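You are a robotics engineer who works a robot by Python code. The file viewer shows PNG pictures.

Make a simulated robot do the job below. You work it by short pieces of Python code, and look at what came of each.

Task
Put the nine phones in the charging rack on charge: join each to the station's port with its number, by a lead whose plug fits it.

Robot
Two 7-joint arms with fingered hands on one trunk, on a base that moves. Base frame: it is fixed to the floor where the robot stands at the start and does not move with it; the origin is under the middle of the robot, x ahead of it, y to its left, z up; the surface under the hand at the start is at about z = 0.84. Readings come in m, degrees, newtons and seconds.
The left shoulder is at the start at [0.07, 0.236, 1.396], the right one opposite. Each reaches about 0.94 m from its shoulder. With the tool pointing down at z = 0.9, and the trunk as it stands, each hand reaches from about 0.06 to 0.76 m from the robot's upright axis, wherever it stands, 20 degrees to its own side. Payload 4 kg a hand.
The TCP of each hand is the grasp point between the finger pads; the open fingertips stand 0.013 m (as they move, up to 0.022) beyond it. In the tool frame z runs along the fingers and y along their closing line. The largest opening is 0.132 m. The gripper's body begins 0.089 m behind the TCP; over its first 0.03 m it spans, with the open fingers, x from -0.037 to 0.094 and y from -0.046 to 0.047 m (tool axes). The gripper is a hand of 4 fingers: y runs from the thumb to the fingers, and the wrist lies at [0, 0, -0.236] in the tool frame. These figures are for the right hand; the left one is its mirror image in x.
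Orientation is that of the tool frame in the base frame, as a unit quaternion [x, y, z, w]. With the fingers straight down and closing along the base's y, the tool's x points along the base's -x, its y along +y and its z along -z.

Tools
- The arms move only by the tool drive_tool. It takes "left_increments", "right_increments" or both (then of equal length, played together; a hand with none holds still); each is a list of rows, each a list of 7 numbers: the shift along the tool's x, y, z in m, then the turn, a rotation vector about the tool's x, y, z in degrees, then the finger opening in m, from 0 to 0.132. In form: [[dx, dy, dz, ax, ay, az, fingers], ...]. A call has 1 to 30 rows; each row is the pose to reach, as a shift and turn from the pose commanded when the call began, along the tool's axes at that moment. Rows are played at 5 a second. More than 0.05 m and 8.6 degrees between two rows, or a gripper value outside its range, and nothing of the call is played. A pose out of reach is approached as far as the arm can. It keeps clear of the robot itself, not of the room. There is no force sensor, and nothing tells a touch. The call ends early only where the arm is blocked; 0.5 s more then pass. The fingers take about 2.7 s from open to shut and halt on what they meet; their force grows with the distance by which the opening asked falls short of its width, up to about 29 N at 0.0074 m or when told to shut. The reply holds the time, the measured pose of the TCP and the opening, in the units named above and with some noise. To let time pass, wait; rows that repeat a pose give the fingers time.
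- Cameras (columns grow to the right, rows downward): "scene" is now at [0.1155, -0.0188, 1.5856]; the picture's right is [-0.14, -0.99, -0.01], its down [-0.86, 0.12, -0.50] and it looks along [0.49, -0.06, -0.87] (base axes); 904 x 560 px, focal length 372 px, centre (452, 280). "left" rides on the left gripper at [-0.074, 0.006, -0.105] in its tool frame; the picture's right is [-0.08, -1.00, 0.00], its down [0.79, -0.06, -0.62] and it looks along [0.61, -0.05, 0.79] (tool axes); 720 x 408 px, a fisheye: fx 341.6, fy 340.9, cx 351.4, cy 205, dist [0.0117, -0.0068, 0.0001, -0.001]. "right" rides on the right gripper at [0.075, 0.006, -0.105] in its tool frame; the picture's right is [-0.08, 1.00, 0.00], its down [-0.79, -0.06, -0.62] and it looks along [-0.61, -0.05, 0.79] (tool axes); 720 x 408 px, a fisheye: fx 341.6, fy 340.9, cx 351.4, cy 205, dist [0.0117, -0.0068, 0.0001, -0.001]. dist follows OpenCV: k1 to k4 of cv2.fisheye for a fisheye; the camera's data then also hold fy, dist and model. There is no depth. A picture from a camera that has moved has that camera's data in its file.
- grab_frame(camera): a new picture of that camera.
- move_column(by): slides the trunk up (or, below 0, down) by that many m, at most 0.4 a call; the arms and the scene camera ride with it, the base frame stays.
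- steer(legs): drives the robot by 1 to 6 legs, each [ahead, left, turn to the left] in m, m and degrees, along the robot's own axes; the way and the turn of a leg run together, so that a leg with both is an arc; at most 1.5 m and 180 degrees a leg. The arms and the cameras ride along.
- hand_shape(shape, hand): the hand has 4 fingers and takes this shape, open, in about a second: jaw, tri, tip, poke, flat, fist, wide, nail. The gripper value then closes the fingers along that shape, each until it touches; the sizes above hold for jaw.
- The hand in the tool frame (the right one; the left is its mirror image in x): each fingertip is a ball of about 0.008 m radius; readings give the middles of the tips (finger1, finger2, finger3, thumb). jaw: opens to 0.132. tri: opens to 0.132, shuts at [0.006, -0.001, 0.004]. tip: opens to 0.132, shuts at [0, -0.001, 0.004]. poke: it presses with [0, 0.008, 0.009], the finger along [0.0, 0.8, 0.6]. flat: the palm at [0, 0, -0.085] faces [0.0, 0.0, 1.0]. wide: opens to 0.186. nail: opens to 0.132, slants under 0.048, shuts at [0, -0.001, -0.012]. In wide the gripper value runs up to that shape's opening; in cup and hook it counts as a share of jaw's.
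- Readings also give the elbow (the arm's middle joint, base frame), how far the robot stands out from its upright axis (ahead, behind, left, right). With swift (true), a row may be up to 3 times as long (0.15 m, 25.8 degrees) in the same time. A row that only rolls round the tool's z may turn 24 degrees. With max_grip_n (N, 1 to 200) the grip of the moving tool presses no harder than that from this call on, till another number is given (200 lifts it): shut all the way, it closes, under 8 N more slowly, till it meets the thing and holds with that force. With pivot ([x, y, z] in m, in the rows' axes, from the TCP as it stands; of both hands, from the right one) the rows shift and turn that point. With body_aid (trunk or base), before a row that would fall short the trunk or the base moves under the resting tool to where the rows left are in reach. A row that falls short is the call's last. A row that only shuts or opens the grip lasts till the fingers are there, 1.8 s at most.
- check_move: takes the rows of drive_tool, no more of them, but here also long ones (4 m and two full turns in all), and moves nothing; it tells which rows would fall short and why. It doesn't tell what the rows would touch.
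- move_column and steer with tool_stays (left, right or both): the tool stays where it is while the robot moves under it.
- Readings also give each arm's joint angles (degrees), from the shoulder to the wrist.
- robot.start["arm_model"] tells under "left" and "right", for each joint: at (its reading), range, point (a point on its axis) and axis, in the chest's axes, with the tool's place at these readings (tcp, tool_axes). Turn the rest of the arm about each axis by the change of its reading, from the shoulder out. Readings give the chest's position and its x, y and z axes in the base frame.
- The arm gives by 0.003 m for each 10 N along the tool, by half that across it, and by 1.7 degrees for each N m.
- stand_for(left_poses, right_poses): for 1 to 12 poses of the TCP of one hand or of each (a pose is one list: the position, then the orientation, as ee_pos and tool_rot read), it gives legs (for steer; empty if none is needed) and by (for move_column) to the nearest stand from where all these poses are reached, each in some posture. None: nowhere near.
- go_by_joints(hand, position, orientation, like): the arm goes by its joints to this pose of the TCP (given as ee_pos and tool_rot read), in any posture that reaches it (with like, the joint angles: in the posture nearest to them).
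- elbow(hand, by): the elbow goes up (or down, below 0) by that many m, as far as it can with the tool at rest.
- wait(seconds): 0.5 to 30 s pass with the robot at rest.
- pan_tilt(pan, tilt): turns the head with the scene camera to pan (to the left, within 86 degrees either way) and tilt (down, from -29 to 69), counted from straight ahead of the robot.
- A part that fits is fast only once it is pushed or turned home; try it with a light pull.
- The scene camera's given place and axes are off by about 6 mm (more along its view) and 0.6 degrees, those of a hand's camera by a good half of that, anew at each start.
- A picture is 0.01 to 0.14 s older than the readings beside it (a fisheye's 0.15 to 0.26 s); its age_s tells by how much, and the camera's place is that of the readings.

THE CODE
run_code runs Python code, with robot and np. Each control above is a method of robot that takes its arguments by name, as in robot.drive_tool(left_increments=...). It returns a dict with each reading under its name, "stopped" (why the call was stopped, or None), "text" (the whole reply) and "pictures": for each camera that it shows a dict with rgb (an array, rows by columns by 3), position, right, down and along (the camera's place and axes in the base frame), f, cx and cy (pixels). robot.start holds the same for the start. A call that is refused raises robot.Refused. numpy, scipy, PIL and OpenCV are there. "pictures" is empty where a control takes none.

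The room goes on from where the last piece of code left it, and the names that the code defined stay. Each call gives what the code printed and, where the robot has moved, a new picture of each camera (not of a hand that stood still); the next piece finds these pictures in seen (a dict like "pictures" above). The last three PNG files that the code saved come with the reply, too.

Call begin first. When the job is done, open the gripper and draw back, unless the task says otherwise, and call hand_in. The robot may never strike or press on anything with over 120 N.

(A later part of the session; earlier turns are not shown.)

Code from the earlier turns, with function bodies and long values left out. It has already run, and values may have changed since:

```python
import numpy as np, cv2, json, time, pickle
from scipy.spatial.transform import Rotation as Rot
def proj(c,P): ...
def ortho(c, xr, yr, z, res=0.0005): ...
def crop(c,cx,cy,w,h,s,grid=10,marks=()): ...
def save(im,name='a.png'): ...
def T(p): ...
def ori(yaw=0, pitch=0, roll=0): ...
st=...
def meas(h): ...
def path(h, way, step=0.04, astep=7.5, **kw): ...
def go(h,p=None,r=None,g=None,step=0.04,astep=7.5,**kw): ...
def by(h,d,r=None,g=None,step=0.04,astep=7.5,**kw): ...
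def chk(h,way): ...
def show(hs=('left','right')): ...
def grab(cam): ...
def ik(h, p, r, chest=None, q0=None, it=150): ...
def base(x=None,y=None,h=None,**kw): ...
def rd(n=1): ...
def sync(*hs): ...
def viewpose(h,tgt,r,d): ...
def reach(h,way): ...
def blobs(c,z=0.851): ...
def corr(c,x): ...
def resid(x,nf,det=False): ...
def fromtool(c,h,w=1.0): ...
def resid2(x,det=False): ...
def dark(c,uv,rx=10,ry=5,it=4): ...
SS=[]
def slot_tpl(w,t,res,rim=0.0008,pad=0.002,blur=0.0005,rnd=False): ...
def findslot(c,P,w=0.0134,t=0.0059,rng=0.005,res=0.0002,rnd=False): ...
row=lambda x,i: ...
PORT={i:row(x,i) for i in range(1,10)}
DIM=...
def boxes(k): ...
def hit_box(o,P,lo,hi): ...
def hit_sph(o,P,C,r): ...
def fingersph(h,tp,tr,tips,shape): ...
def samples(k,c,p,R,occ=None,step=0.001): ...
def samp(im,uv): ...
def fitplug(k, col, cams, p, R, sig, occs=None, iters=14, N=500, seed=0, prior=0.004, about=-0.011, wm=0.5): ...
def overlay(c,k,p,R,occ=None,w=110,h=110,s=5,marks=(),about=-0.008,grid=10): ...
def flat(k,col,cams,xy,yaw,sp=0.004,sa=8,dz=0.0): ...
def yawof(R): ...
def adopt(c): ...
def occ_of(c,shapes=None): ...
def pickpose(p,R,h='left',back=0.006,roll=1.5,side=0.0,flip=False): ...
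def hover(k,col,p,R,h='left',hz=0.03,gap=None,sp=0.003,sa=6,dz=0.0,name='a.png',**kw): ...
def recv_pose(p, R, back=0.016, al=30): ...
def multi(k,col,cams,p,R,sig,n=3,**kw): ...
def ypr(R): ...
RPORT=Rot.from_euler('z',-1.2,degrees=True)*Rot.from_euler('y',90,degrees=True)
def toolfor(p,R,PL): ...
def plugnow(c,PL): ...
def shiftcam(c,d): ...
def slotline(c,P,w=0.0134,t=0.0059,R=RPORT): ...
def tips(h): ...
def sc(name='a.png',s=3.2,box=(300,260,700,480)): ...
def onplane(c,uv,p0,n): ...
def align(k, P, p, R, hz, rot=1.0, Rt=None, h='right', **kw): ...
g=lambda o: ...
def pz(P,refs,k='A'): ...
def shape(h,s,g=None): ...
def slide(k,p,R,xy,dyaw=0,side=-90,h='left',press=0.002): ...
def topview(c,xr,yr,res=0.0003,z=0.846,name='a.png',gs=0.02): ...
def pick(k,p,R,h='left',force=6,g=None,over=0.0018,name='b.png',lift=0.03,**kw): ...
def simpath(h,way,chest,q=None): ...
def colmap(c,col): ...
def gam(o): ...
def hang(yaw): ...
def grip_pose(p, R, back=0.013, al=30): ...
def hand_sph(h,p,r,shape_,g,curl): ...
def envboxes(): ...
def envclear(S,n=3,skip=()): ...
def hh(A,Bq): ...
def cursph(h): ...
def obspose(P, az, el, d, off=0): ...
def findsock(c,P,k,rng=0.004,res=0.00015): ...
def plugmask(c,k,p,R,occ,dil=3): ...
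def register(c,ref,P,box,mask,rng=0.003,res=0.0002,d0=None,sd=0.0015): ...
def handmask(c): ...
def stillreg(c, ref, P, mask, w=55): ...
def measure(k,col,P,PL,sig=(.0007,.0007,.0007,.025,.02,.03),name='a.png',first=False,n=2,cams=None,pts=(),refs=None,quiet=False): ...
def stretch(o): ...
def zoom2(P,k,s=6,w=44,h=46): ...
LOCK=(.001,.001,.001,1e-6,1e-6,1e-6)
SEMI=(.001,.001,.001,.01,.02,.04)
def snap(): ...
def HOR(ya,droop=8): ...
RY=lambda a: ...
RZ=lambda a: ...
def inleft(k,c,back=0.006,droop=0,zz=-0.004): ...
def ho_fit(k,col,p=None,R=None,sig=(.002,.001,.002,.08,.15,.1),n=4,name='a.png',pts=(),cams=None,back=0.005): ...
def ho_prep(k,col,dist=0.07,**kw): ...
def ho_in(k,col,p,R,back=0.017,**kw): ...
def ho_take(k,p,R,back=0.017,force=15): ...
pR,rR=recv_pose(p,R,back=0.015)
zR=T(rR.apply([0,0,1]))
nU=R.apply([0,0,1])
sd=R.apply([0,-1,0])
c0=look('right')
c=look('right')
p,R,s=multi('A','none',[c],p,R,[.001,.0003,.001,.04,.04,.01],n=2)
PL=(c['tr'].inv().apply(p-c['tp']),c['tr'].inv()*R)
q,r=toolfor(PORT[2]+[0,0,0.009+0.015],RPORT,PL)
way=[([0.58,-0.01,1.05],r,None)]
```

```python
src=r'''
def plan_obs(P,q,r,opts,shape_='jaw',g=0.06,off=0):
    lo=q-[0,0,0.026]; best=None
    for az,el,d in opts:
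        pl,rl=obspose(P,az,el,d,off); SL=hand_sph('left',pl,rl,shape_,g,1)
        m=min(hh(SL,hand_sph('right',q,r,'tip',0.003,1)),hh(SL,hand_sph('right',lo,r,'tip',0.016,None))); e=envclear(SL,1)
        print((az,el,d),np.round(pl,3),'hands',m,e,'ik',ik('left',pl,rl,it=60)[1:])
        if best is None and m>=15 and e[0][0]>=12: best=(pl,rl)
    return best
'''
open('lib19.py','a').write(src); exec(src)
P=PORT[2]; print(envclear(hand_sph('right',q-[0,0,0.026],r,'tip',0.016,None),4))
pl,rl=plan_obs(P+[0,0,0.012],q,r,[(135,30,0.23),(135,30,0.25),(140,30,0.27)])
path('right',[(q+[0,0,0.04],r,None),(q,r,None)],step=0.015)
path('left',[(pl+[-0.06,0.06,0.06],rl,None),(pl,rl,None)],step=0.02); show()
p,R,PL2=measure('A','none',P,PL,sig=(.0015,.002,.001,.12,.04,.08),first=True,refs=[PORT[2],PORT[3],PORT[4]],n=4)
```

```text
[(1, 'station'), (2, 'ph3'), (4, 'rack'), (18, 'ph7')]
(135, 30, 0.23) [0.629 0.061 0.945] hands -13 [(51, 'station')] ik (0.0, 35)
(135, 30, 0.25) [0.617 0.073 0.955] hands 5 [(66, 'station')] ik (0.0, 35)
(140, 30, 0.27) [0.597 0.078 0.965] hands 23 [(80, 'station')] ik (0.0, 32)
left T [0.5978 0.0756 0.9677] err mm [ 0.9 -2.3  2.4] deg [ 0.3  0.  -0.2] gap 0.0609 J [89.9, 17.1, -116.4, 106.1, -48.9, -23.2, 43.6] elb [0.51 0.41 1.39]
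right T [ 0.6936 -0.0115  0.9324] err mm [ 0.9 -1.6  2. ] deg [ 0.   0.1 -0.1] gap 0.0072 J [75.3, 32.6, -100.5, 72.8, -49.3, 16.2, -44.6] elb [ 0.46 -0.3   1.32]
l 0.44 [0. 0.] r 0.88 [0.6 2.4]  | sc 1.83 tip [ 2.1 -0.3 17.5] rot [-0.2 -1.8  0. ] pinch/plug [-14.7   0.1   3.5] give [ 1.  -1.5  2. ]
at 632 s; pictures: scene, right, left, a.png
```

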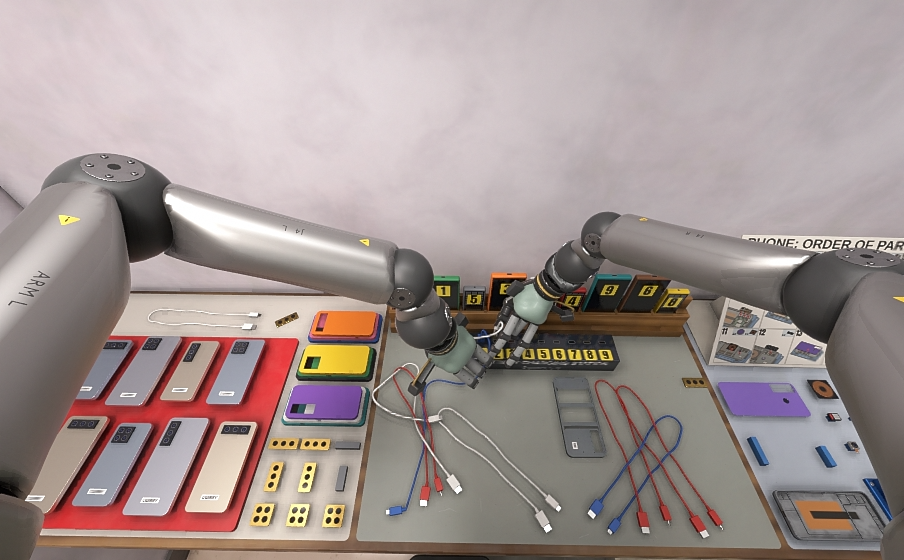

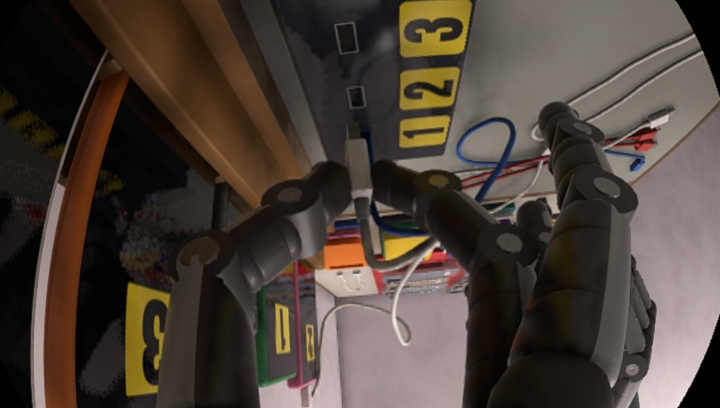

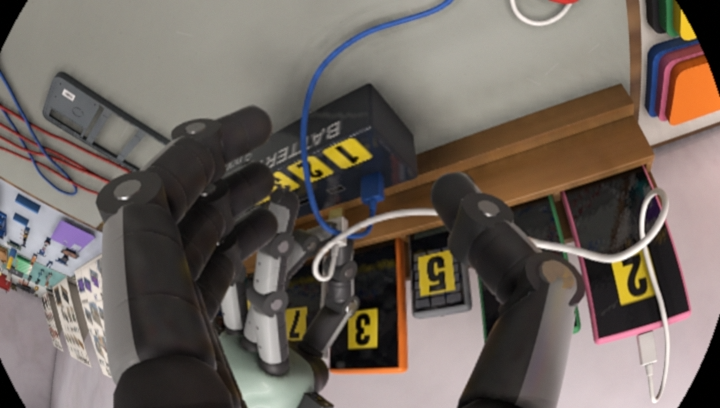

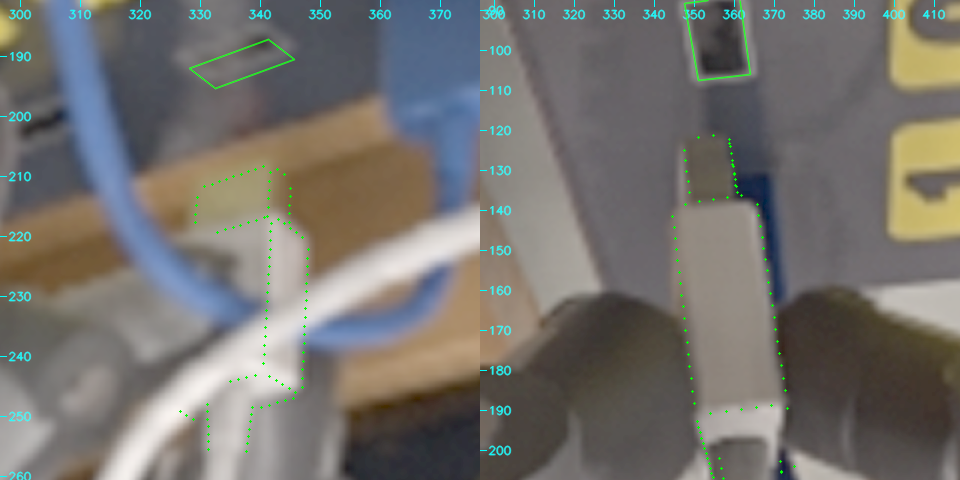

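```python
DIM['A']['H']=0.0076
src=r'''
def yel(o):
    o=o.astype(np.float32); return np.clip(((o[...,0]+o[...,1])/2-o[...,2])/((o[...,0]+o[...,1])/2+25)*2.2-0.15,0,1)
LX,LY,LR=(0.635,0.685),(-0.285,0.065),0.00025
def labelreg(c,P,mask=None,yr=(-0.052,0.052),rng=0.005):
    x0,x1=P[0]-0.0445,P[0]-0.013; y0,y1=max(P[1]+yr[0],-0.275),min(P[1]+yr[1],0.055)
    i0=int(round((LX[1]-x1)/LR)); j0=int(round((LY[1]-y1)/LR)); x1=LX[1]-i0*LR; y1=LY[1]-j0*LR
    o=ortho(c,(x0,x1),(y0,y1),P[2],LR); t=yel(o); n=int(rng/LR)
    m=(ortho(dict(c,rgb=255-(mask if mask is not None else np.zeros(c['rgb'].shape[:2],np.uint8))),(x0,x1),(y0,y1),P[2],LR)>200).astype(np.float32)
    big=np.pad(st.lab,n)[i0:i0+t.shape[0]+2*n,j0:j0+t.shape[1]+2*n]
    s=np.nan_to_num(cv2.matchTemplate(big,t,cv2.TM_CCOEFF_NORMED,mask=m),posinf=0,neginf=0); i,j=np.unravel_index(s[1:-1,1:-1].argmax(),(s.shape[0]-2,s.shape[1]-2)); i+=1; j+=1
    di=0.5*(s[i-1,j]-s[i+1,j])/(s[i-1,j]-2*s[i,j]+s[i+1,j]); dj=0.5*(s[i,j-1]-s[i,j+1])/(s[i,j-1]-2*s[i,j]+s[i,j+1])
    return np.array([(n-i-di)*LR,(n-j-dj)*LR,0]),float(s[i,j])
'''
open('lib20.py','w').write(src); exec(src)
lab=None; ys=np.arange(LY[1],LY[0],-LR)
for c,idx,(ya,yb) in ((SS[0],(1,2,3),(0.1,-0.059)),(SS[1],(4,5,6),(-0.059,-0.161)),(SS[2],(7,8,9),(-0.161,-0.3))):
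    d=np.mean([PORT[i]-findslot(c,PORT[i],rng=0.003)[0] for i in idx],0); o=yel(ortho(shiftcam(c,d),LX,LY,0.888,LR)); print(d)
    if lab is None: lab=np.zeros_like(o)
    sel=(ys<=ya)&(ys>yb); lab[:,sel]=o[:,sel]
st.lab=lab; np.save('lab.npy',lab)
m=open('lib18.py').read(); m=m[m.rindex('def measure'):m.rindex('def stretch')]
m=m.replace("; st.ref[h]=shiftcam(c,d); st.D[h]=d","""
            if k=='A' and h=='left': d,s=labelreg(c,P,handmask(c))
            st.ref[h]=shiftcam(c,d); st.D[h]=d""").replace("(-0.042,0.007,-0.047,0.004)","(-0.042,0.007,-0.047,0.004)")
open('lib20.py','a').write(m); exec(m)
print(labelreg(st.cams[1],P,handmask(st.cams[1])))
p,R,PL2=measure('A','none',P,PL2,sig=(.001,.001,.001,.08,.03,.05),first=True,refs=[PORT[2],PORT[3]],n=4,cams=st.cams); save((lab*255).astype(np.uint8),'b.png')
```

```text
[-0.0008 -0.0002  0.    ]
[0.0011 0.0004 0.    ]
[-0.0004 -0.      0.    ]
(array([0.0007, 0.003 , 0.    ]), 0.9534403085708618)
l 0.80 [ 2.8 -1.1] r 0.88 [0.6 2.4]  | sc 1.81 tip [ 2.5 -0.2 17.9] rot [ 0.3 -0.9 -4.8] pinch/plug [-14.7  -0.    2.7] give [ 1.  -1.5  2. ]
at 632 s; pictures: a.png, b.png
```

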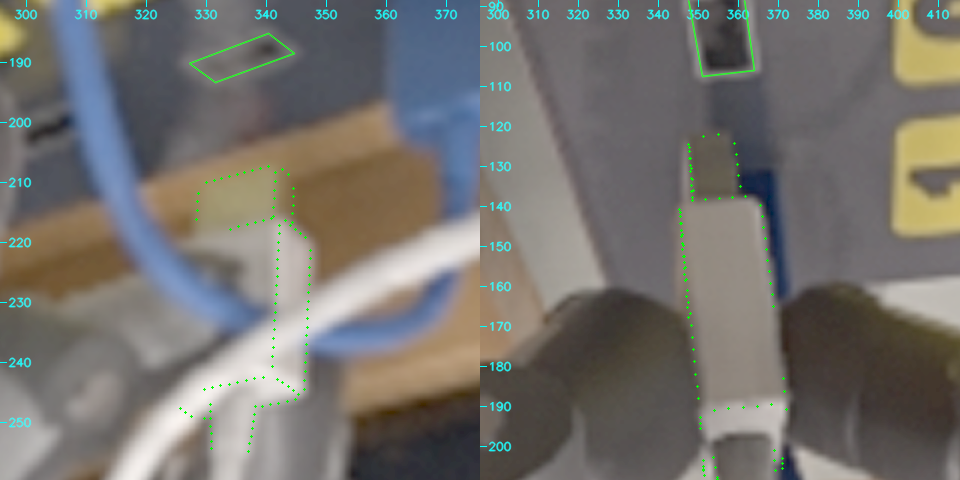

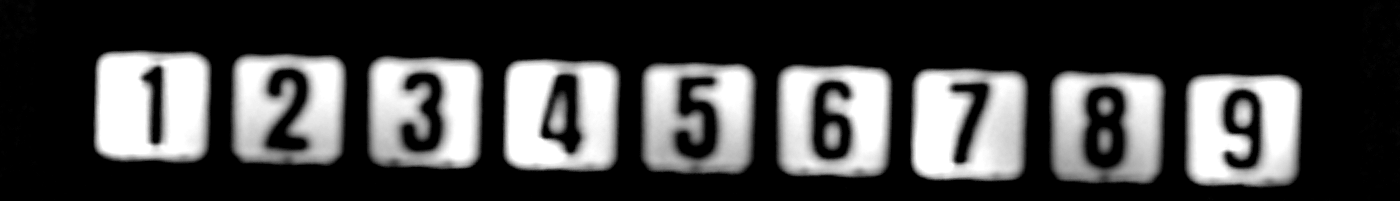

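```python
src=r'''
def lineup(k,col,P,p,R,PL,hz=(0.006,0.0025),sig=SEMI):
    st.ims=[]
    for i,z in enumerate(hz):
        e=np.abs((R*st.Rt.inv()).as_rotvec(degrees=True)).max()
        align(k,P,p,R,z,rot=1.0 if i==0 else (0.7 if e>2 else 0),Rt=st.Rt)
        p,R,PL2=measure(k,col,P,PL,sig=sig,name=None,n=2); st.ims.append(zoom2(P,k,5))
        PL=(0.5*(PL[0]+PL2[0]),Rot.concatenate([PL[1],PL2[1]]).mean())
    st.g0=st.dz.copy()
    return p,R,PL
def enter(k,col,P,PL,tries=7,zin=-0.0016,bias=(0,0),sig=SEMI):
    load=0
    for i in range(tries):
        x,y,z=st.tip-[bias[0],bias[1],0]; lean=st.e[0]
        if z<zin and load>0: return True,PL
        if load==0:
            d=[-0.8*x,-0.8*y,-(max(z,0)+0.002)]; load=0.002; what='down'
        elif abs(x)>0.0005 and abs(y)<0.001:
            d=[-np.clip(x*1.1,-0.001,0.001),-0.5*y,0]; what='slide'
        elif abs(y)>=0.001 or load>=0.005:
            by('right',[0,0,load+0.002]); load=0
            p,R,PL2=measure(k,col,P,PL,sig=sig,name=None,n=2); st.ims.append(zoom2(P,k,5))
            if abs(st.e[0])>2.5:
                PL=PL2; align(k,P,p,R,0.0025,rot=0.8,Rt=st.Rt); measure(k,col,P,PL,sig=LOCK,name=None,n=1)
            print('  lifted'); continue
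        else:
            d=[-0.5*x,-0.5*y,-0.0016]; load+=0.0016; what='press'
        by('right',d); print('  ',what,np.round(np.array(d)*1000,1),end=' ')
        p,R,PL2=measure(k,col,P,PL,sig=sig,name=None,n=1); st.ims.append(zoom2(P,k,5))
    return st.tip[2]<zin and load>0,PL
def strip(name='a.png'): save(np.hstack(st.ims[-8:]),name)
'''
open('lib21.py','w').write(src); exec(src)
PL=PL2
p,R,PL=lineup('A','none',P,p,R,PL)
ok,PL=enter('A','none',P,PL); print(ok); strip(); save(gam(st.ov),'b.png')
```

```text
du [ 0.2 -0. ] l 0.97 [ 2.6 -1.5] r 0.90 [0.8 2.5]  | sc 1.64 tip [0.2 0.2 4.3] rot [-0.9 -0.4 -1. ] pinch/plug [-15.   -0.    2.6] give [ 1.5  0.4 -0.5]
du [-0.  0.] l 0.97 [ 2.7 -1.2] r 0.92 [0.3 3.5]  | sc 1.76 tip [-0.8  0.5  3.1] rot [ 1.6 -0.  -1. ] pinch/plug [-15.2  -0.6   2.6] give [ 0.7 -2.6  0.7]
   down [ 0.7 -0.4 -5.1] du [-0.   0.1] l 0.97 [ 2.9 -1.1] r 0.90 [1.  2.3]  | sc 1.75 tip [ 0.1 -0.3 -0.3] rot [ 1.3  0.2 -2.3] pinch/plug [-13.7   0.7   2.5] give [ 0.5 -0.3  1.9]
   press [-0.1  0.1 -1.6] du [-0.1  0.1] l 0.97 [ 3.3 -1.3] r 0.89 [0.6 3.2]  | sc 1.70 tip [ 0.1 -0.3 -1.2] rot [ 2.7 -0.5 -2.2] pinch/plug [-13.2   0.9   2.4] give [ 0.7 -1.3  1.5]
   press [-0.   0.2 -1.6] du [0.  0.1] l 0.97 [ 3.3 -1.4] r 0.90 [1.4 2.7]  | sc 1.59 tip [-0.7  1.5 -2.3] rot [ 3.4  0.4 -1.2] pinch/plug [-14.1  -0.2   2.8] give [-0.  -0.5  3.2]
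True
at 637 s; pictures: scene, right, a.png, b.png
```

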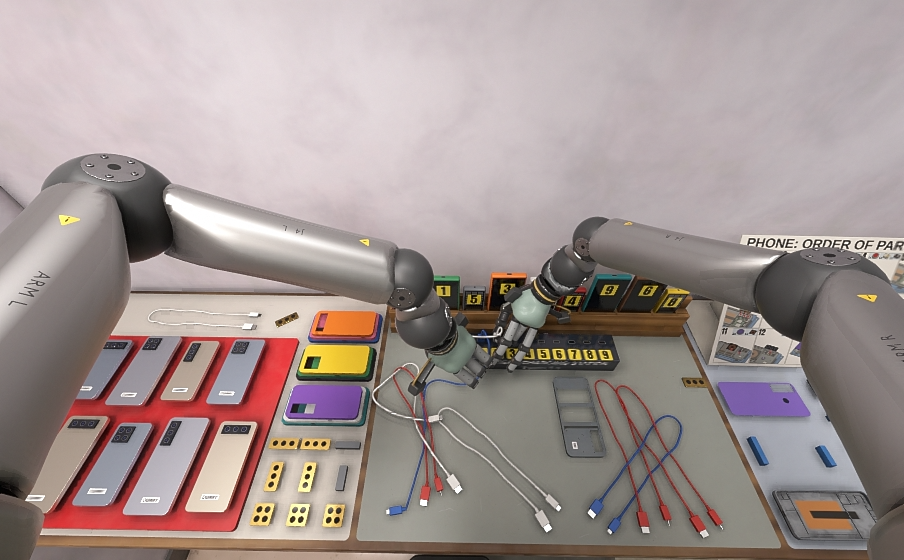

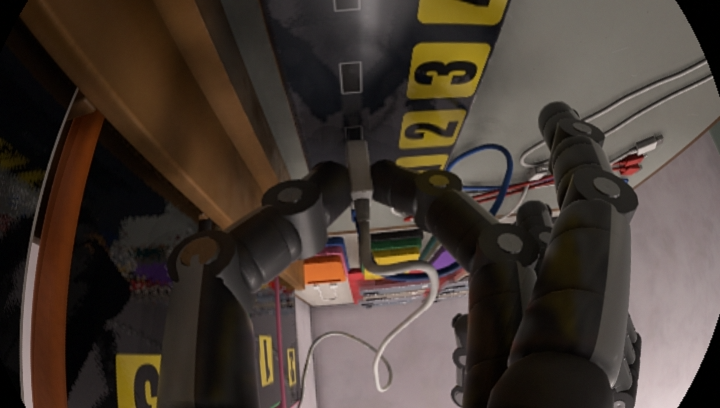

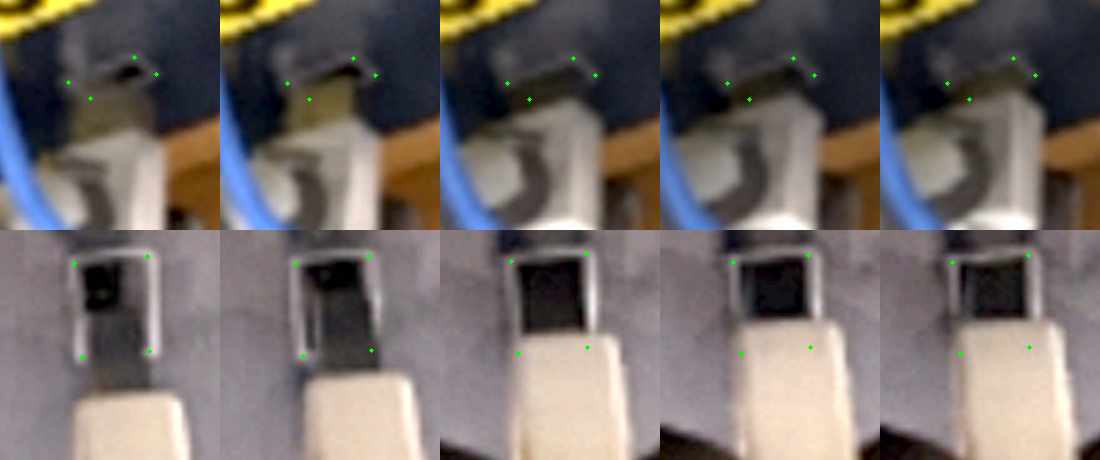

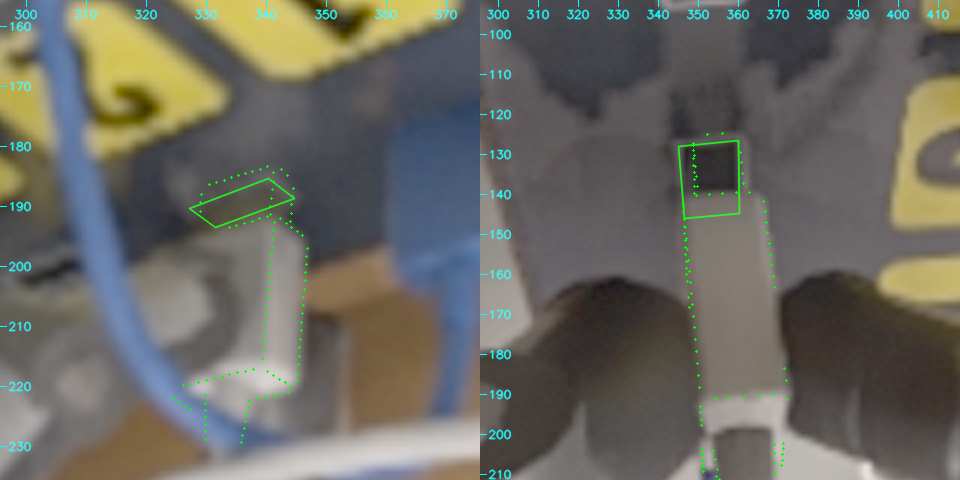

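```python
src=r'''
def push(k,col,P,PL,maxgive=None,force=25,nmax=9,sig=(.0015,.001,.001,.02,.02,.05)):
    maxgive=maxgive or (0.0095 if k=='A' else 0.007); st.ims=[]; l=DIM[k]['l']; tot=0; zs=[]
    for i in range(nmax):
        dy=np.clip(np.radians(st.e[0])*0.018*0.6,-0.0012,0.0012) if st.tip[2]>-l+0.002 else 0
        by('right',[0,dy,-0.002],max_grip_n=force); tot+=0.002
        p,R,PL2=measure(k,col,P,PL,sig=sig,name=None,n=1); st.ims.append(zoom2(P,k,5)); zs.append(st.tip[2]); gv=st.dz[2]-st.g0[2]
        if st.sc>0.9: PL=(0.5*(PL[0]+PL2[0]),PL2[1])
        if abs(st.e[0])>12: print('leans too much'); break
        if gv>maxgive: break
    return PL
def release(P,k,out=(0,-0.03,0.018),g=0.017):
    gv=T(meas('right')[0]-st.cmd['right'][0])[2]-st.g0[2]
    by('right',[0,0,max(gv-0.0005,0)],step=0.003); go('right',g=g); by('right',out,step=0.008)
    rd(); cs=[grab(h,2) for h in ('left','right')]
    o=[stretch(overlay(shiftcam(c,st.X[c['name']]),k,P,st.Rt,None,w=80,h=90,s=5,about=-0.010,grid=0)) for c in cs]
    o+=[stretch(crop(c,*proj(shiftcam(c,st.X[c['name']]),P+[0,0,0.008]),50,90,5,0)) for c in cs]
    save(np.hstack(o),'b.png')
'''
open('lib21.py','a').write(src); exec(src)
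PL=push('A','none',P,PL); strip()
```

```text
du [0.2 0.1] l 0.96 [ 3.3 -1.4] r 0.85 [0.8 3.3]  | sc 1.56 tip [-0.4  0.6 -4.1] rot [ 0.6 -0.4 -2.9] pinch/plug [-13.3   0.7   2.8] give [ 0.3 -1.2  2. ]
du [0.3 0.1] l 0.96 [ 3.3 -1.4] r 0.91 [0.6 3.3]  | sc 1.44 tip [-0.1  0.  -4.6] rot [-1.3 -0.2 -3.1] pinch/plug [-14.3  -0.5   3. ] give [ 1.8 -1.9  4.5]
du [0.4 0.1] l 0.95 [ 3.1 -1.5] r 0.88 [1.  3.7]  | sc 1.62 tip [-0.1  0.2 -4.9] rot [-0.9  0.2 -3.6] pinch/plug [-13.5   0.    3. ] give [ 0.5 -1.   5.4]
du [0.1 0. ] l 0.96 [ 3.  -1.4] r 0.89 [0.7 2.7]  | sc 1.57 tip [-0.3 -0.4 -8.6] rot [-0.4  0.3 -3.1] pinch/plug [-13.8   0.4   3. ] give [ 1.4 -0.9  4.8]
du [0.2 0. ] l 0.96 [ 3.2 -1.5] r 0.83 [0.8 3.6]  | sc 1.67 tip [-0.9  0.5 -9.1] rot [ 0.9  1.1 -2.9] pinch/plug [-12.9   0.6   3.1] give [ 1.  -0.5  4. ]
du [ 0.3 -0. ] l 0.95 [ 3.1 -1.5] r 0.83 [0.8 3.6]  | sc 1.66 tip [-0.6  0.1 -9.2] rot [-0.   0.6 -2.9] pinch/plug [-12.7   0.6   3.1] give [ 1.1 -0.5  5.8]
du [0.4 0. ] l 0.94 [ 3.4 -1.8] r 0.88 [0.7 3.2]  | sc 1.60 tip [-0.   0.6 -9.2] rot [ 1.4 -0.  -3.5] pinch/plug [-13.   -0.1   3.3] give [ 1.1 -0.9  8.8]
du [0.6 0.1] l 0.95 [ 3.1 -2. ] r 0.88 [0.7 3.2]  | sc 1.58 tip [-1.   0.4 -8.9] rot [ 0.7  2.  -1.9] pinch/plug [-12.6  -0.2   3.7] give [ 1.3 -0.8 10.5]
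at 645 s; pictures: scene, right, a.png
```

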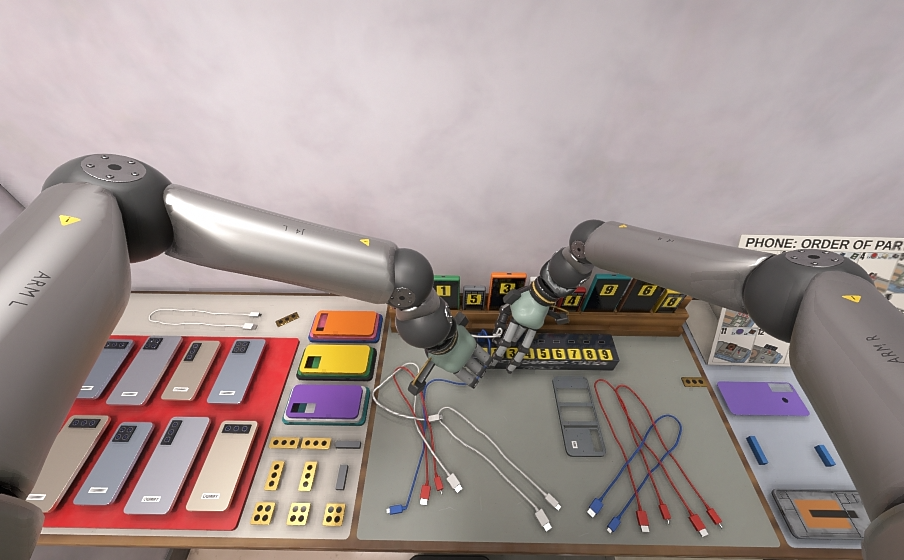

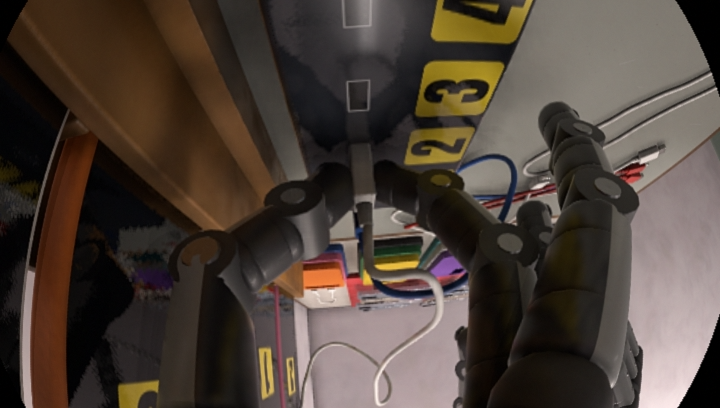

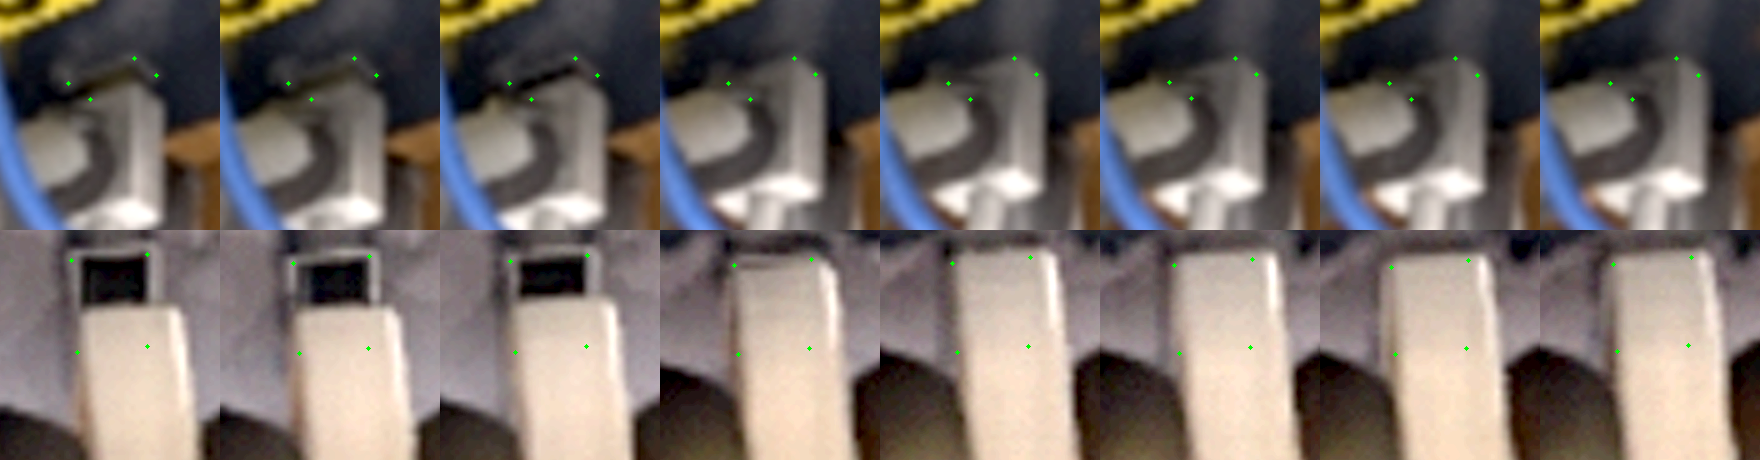

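```python
P=PORT[2]
release(P,'A')
st.port.add(2)
show()
import inspect
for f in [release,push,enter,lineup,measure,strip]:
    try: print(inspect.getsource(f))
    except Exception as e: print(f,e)
```

```text
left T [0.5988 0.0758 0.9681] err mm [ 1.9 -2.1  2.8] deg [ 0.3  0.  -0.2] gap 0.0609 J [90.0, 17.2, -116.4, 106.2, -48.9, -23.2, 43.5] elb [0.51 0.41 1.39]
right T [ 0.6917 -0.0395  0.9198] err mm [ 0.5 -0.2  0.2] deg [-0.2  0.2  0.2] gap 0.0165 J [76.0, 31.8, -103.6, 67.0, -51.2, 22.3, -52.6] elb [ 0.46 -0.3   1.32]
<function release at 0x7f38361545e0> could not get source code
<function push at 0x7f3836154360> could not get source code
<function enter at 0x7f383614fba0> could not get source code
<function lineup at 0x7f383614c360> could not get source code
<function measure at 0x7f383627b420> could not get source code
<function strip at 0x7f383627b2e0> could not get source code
at 651 s; pictures: scene, right, b.png
```

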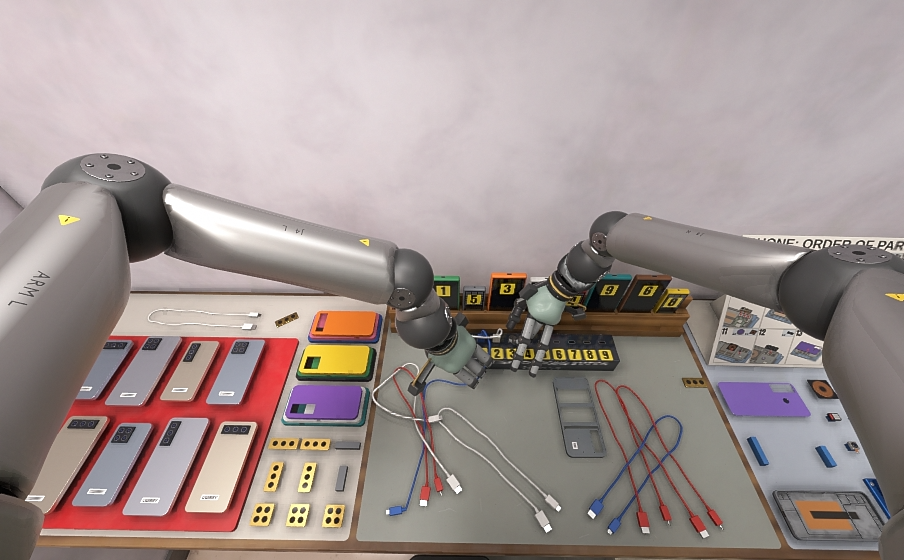

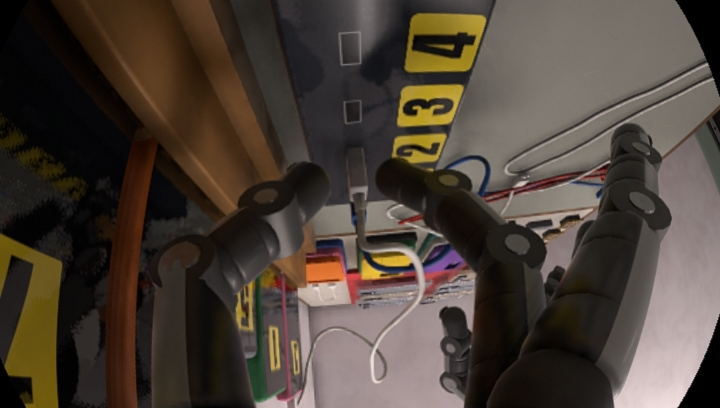

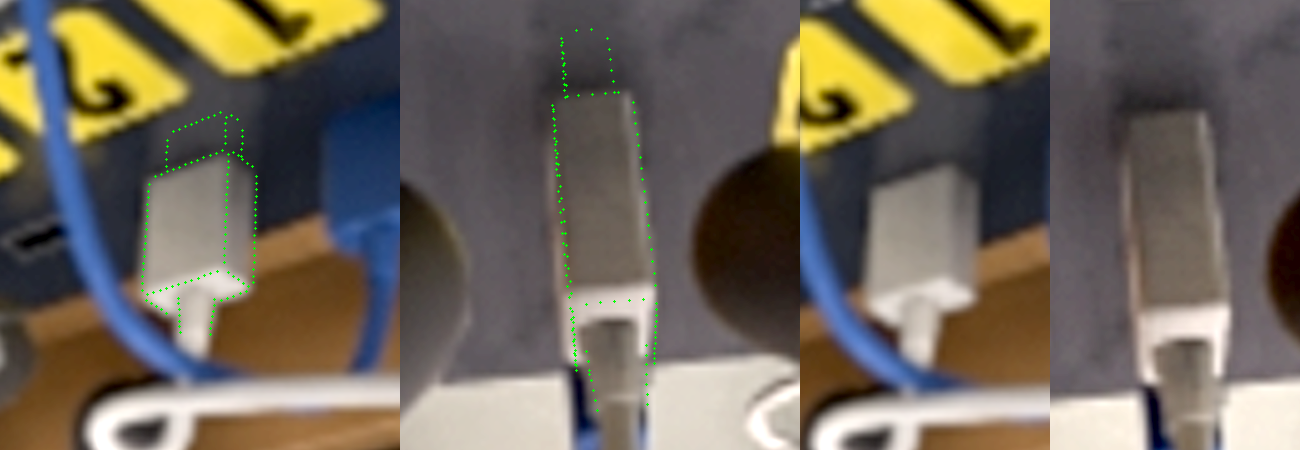

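```python
import os,glob,re
fs=sorted(glob.glob('/workdir/runs/start0/lib*.py'),key=lambda f:int(re.findall(r'lib(\d+)',f)[0]))
print([(os.path.basename(f),os.path.getsize(f)) for f in fs])
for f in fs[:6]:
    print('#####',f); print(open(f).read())
```

```text
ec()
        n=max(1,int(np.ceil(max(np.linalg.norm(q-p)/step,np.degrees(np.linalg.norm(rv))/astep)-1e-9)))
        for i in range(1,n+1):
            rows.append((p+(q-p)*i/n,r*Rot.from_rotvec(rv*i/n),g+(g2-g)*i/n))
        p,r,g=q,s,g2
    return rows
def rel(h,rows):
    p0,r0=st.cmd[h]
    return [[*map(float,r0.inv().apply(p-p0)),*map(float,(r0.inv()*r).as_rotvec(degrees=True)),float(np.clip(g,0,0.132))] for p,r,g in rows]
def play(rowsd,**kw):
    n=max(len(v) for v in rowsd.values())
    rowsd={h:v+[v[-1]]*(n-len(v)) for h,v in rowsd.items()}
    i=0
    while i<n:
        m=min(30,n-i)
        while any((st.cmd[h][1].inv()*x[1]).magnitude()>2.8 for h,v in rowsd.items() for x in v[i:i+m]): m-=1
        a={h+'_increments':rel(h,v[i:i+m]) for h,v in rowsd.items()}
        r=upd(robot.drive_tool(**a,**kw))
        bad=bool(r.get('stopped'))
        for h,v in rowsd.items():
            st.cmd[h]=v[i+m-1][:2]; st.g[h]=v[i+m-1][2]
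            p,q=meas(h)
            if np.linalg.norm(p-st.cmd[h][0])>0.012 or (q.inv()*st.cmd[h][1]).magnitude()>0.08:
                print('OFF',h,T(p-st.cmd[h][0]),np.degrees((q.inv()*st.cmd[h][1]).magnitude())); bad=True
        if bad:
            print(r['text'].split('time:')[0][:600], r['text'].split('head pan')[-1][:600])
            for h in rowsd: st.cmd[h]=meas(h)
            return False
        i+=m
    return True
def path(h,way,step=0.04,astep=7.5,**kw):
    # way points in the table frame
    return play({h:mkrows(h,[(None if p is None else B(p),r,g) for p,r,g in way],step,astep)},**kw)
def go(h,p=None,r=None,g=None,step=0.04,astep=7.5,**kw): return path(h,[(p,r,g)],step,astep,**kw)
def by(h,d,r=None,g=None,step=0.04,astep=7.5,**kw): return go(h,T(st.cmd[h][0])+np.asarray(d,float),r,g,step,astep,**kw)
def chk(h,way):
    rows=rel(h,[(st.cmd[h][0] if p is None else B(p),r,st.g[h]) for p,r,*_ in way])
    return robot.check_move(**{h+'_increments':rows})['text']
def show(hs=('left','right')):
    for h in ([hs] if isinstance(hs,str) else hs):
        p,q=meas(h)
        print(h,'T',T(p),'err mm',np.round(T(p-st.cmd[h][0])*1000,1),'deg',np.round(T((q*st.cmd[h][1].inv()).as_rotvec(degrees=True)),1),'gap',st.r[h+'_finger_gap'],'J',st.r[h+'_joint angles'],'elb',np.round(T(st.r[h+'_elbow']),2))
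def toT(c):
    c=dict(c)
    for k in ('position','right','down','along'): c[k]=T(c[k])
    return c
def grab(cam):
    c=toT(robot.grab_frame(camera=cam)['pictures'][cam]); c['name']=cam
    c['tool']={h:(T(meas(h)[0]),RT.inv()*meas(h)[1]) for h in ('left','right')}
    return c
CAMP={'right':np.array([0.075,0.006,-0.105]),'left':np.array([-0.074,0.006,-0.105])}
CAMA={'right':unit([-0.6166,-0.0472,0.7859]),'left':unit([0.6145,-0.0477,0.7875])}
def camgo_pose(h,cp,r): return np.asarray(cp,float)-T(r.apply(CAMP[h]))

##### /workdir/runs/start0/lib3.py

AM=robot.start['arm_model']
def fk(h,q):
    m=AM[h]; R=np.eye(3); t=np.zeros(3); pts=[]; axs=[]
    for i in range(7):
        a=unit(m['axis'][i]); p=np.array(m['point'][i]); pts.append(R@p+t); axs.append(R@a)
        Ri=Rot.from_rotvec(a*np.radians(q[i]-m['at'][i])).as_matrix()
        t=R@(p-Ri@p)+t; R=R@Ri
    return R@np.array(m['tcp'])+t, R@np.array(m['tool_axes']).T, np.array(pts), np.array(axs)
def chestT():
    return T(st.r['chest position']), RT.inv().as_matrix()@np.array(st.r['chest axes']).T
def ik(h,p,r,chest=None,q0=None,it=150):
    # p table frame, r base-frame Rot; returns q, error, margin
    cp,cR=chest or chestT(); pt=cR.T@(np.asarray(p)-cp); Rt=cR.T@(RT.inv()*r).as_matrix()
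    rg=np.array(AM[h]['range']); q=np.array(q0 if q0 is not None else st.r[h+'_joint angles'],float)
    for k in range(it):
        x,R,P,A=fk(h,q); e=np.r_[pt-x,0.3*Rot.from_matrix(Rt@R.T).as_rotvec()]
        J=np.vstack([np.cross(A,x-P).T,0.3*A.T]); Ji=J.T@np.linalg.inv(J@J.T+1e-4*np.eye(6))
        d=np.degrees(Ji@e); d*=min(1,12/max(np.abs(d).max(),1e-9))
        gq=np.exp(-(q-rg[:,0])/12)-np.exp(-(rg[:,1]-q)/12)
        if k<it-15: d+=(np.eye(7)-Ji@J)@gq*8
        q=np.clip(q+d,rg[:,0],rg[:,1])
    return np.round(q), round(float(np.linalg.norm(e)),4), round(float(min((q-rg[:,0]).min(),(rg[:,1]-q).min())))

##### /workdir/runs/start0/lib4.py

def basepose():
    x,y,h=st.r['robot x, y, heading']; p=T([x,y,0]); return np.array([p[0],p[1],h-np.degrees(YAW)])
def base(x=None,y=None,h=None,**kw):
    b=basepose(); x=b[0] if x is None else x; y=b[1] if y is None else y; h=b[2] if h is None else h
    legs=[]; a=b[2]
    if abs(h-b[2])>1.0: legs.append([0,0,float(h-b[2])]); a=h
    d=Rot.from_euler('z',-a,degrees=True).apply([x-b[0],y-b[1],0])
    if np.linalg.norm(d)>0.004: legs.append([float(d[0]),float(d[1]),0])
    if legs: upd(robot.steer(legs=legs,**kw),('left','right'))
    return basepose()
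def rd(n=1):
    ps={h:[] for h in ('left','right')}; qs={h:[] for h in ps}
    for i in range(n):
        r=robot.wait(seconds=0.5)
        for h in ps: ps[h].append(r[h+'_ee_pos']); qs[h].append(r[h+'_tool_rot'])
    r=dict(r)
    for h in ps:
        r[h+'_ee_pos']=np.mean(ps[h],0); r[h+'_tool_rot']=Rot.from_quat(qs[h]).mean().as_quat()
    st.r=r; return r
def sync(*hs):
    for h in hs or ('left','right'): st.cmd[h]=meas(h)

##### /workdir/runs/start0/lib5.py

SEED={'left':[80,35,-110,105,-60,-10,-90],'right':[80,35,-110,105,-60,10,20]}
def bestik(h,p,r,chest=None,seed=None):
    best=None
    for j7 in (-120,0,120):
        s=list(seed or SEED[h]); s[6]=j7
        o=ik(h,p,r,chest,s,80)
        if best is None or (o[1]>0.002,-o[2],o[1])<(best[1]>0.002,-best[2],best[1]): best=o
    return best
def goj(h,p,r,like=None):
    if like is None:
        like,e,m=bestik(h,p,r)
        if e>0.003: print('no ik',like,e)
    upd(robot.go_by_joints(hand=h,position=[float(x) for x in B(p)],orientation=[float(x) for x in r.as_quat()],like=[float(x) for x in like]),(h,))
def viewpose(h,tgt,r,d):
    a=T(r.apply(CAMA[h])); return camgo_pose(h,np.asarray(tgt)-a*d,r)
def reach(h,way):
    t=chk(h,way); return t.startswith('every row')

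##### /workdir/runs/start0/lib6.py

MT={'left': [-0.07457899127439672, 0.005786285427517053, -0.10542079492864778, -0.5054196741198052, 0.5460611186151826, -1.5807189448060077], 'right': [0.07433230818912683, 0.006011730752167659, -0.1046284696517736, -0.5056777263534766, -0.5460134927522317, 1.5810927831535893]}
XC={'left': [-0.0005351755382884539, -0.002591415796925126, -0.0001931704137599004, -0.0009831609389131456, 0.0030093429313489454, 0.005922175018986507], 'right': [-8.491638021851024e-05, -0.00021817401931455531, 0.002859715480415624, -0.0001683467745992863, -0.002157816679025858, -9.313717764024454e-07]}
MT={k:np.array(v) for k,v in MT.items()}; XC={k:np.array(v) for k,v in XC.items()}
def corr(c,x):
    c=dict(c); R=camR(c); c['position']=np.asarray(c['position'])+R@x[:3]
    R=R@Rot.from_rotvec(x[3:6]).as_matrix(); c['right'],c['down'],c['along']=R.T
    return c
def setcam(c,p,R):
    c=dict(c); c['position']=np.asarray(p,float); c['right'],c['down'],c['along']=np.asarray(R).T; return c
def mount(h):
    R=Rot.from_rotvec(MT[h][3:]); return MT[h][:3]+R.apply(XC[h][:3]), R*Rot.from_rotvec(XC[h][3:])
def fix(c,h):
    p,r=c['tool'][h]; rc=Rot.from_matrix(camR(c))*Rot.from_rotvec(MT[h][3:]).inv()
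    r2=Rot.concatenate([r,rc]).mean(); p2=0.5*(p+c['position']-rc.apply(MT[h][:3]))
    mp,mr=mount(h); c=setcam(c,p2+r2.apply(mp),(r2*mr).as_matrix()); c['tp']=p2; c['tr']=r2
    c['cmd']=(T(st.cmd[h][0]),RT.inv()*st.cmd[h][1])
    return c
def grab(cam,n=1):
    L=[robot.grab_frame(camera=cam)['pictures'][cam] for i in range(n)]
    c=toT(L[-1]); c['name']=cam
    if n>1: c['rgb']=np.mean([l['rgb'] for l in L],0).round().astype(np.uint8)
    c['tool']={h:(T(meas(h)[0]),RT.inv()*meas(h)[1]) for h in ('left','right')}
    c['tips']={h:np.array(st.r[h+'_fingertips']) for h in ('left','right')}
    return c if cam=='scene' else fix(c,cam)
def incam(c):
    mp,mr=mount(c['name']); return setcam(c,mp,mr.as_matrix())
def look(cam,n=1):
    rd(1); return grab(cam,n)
at 651 s; pictures: none, as the robot has not moved
```

```python
print([(os.path.basename(f),os.path.getsize(f)) for f in fs])
txt=''.join('##### '+os.path.basename(f)+'\n'+open(f).read()+'\n' for f in fs[6:])
L=txt.split('\n'); parts=[]; cur=''
for l in L:
    if len(cur)+len(l)>13500: parts.append(cur); cur=''
    cur+=l+'\n'
parts.append(cur)
for i,p_ in enumerate(parts): open(f'/workdir/runs/start0/all{i}.txt','w').write(p_)
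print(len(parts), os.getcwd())
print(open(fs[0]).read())
```

```text
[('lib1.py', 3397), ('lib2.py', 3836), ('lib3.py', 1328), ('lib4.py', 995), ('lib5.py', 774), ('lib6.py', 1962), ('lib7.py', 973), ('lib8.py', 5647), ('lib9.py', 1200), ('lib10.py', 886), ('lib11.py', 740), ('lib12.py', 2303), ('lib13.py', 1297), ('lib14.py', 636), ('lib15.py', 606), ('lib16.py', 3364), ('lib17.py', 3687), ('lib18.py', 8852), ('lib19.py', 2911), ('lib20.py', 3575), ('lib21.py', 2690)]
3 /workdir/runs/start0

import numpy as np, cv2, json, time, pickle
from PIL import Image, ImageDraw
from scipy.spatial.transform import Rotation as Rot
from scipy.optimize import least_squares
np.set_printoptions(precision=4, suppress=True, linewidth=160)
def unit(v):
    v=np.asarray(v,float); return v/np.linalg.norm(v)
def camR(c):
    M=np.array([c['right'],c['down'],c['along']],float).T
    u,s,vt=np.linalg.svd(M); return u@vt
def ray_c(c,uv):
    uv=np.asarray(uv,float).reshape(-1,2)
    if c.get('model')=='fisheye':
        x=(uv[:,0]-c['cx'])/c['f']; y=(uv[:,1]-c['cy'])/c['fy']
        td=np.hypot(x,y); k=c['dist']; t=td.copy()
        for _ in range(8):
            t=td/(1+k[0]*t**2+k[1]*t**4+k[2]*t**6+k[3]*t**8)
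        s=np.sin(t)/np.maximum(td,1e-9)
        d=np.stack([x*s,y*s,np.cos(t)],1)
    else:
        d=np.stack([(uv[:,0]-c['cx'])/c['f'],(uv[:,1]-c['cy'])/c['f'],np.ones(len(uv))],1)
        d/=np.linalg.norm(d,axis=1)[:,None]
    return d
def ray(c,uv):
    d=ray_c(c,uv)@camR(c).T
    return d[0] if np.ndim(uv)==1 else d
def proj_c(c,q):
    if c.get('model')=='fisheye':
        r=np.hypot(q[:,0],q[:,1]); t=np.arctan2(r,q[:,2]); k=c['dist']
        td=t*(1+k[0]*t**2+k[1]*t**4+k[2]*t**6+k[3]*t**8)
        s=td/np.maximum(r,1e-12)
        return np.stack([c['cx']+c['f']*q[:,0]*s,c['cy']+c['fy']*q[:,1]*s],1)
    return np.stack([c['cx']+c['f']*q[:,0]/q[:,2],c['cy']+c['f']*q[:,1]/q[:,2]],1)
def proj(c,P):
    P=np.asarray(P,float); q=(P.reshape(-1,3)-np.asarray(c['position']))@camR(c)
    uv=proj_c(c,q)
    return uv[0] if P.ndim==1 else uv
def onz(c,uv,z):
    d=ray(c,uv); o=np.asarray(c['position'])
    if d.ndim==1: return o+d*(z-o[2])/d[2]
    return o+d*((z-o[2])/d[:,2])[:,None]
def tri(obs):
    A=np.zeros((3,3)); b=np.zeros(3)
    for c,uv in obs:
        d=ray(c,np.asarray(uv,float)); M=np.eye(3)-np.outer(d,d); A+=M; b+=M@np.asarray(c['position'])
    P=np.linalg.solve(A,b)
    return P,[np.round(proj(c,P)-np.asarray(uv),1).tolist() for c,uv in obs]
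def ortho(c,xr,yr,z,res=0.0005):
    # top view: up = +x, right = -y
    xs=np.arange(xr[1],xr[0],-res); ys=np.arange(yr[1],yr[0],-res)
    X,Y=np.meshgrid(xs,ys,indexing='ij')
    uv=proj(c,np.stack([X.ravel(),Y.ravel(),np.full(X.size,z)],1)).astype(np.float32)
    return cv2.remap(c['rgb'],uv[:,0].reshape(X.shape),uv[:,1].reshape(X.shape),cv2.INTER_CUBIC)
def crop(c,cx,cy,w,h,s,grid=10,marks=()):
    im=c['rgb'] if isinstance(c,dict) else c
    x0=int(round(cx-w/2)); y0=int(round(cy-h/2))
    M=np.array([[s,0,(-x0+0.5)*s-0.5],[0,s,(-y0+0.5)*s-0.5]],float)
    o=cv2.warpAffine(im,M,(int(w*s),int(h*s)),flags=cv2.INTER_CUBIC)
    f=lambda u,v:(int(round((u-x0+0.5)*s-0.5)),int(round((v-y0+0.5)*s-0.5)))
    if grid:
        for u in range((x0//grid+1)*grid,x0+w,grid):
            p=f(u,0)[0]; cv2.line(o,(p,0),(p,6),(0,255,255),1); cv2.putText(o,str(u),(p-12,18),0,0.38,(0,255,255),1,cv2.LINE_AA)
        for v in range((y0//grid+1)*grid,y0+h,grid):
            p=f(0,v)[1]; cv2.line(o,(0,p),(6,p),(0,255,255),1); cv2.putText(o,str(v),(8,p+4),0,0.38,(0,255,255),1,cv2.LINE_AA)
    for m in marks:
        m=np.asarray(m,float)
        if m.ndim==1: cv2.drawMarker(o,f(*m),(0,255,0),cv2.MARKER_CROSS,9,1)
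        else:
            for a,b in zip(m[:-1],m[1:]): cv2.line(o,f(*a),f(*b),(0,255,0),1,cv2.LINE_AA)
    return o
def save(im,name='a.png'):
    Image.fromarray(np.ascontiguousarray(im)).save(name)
at 651 s; pictures: none, as the robot has not moved
```

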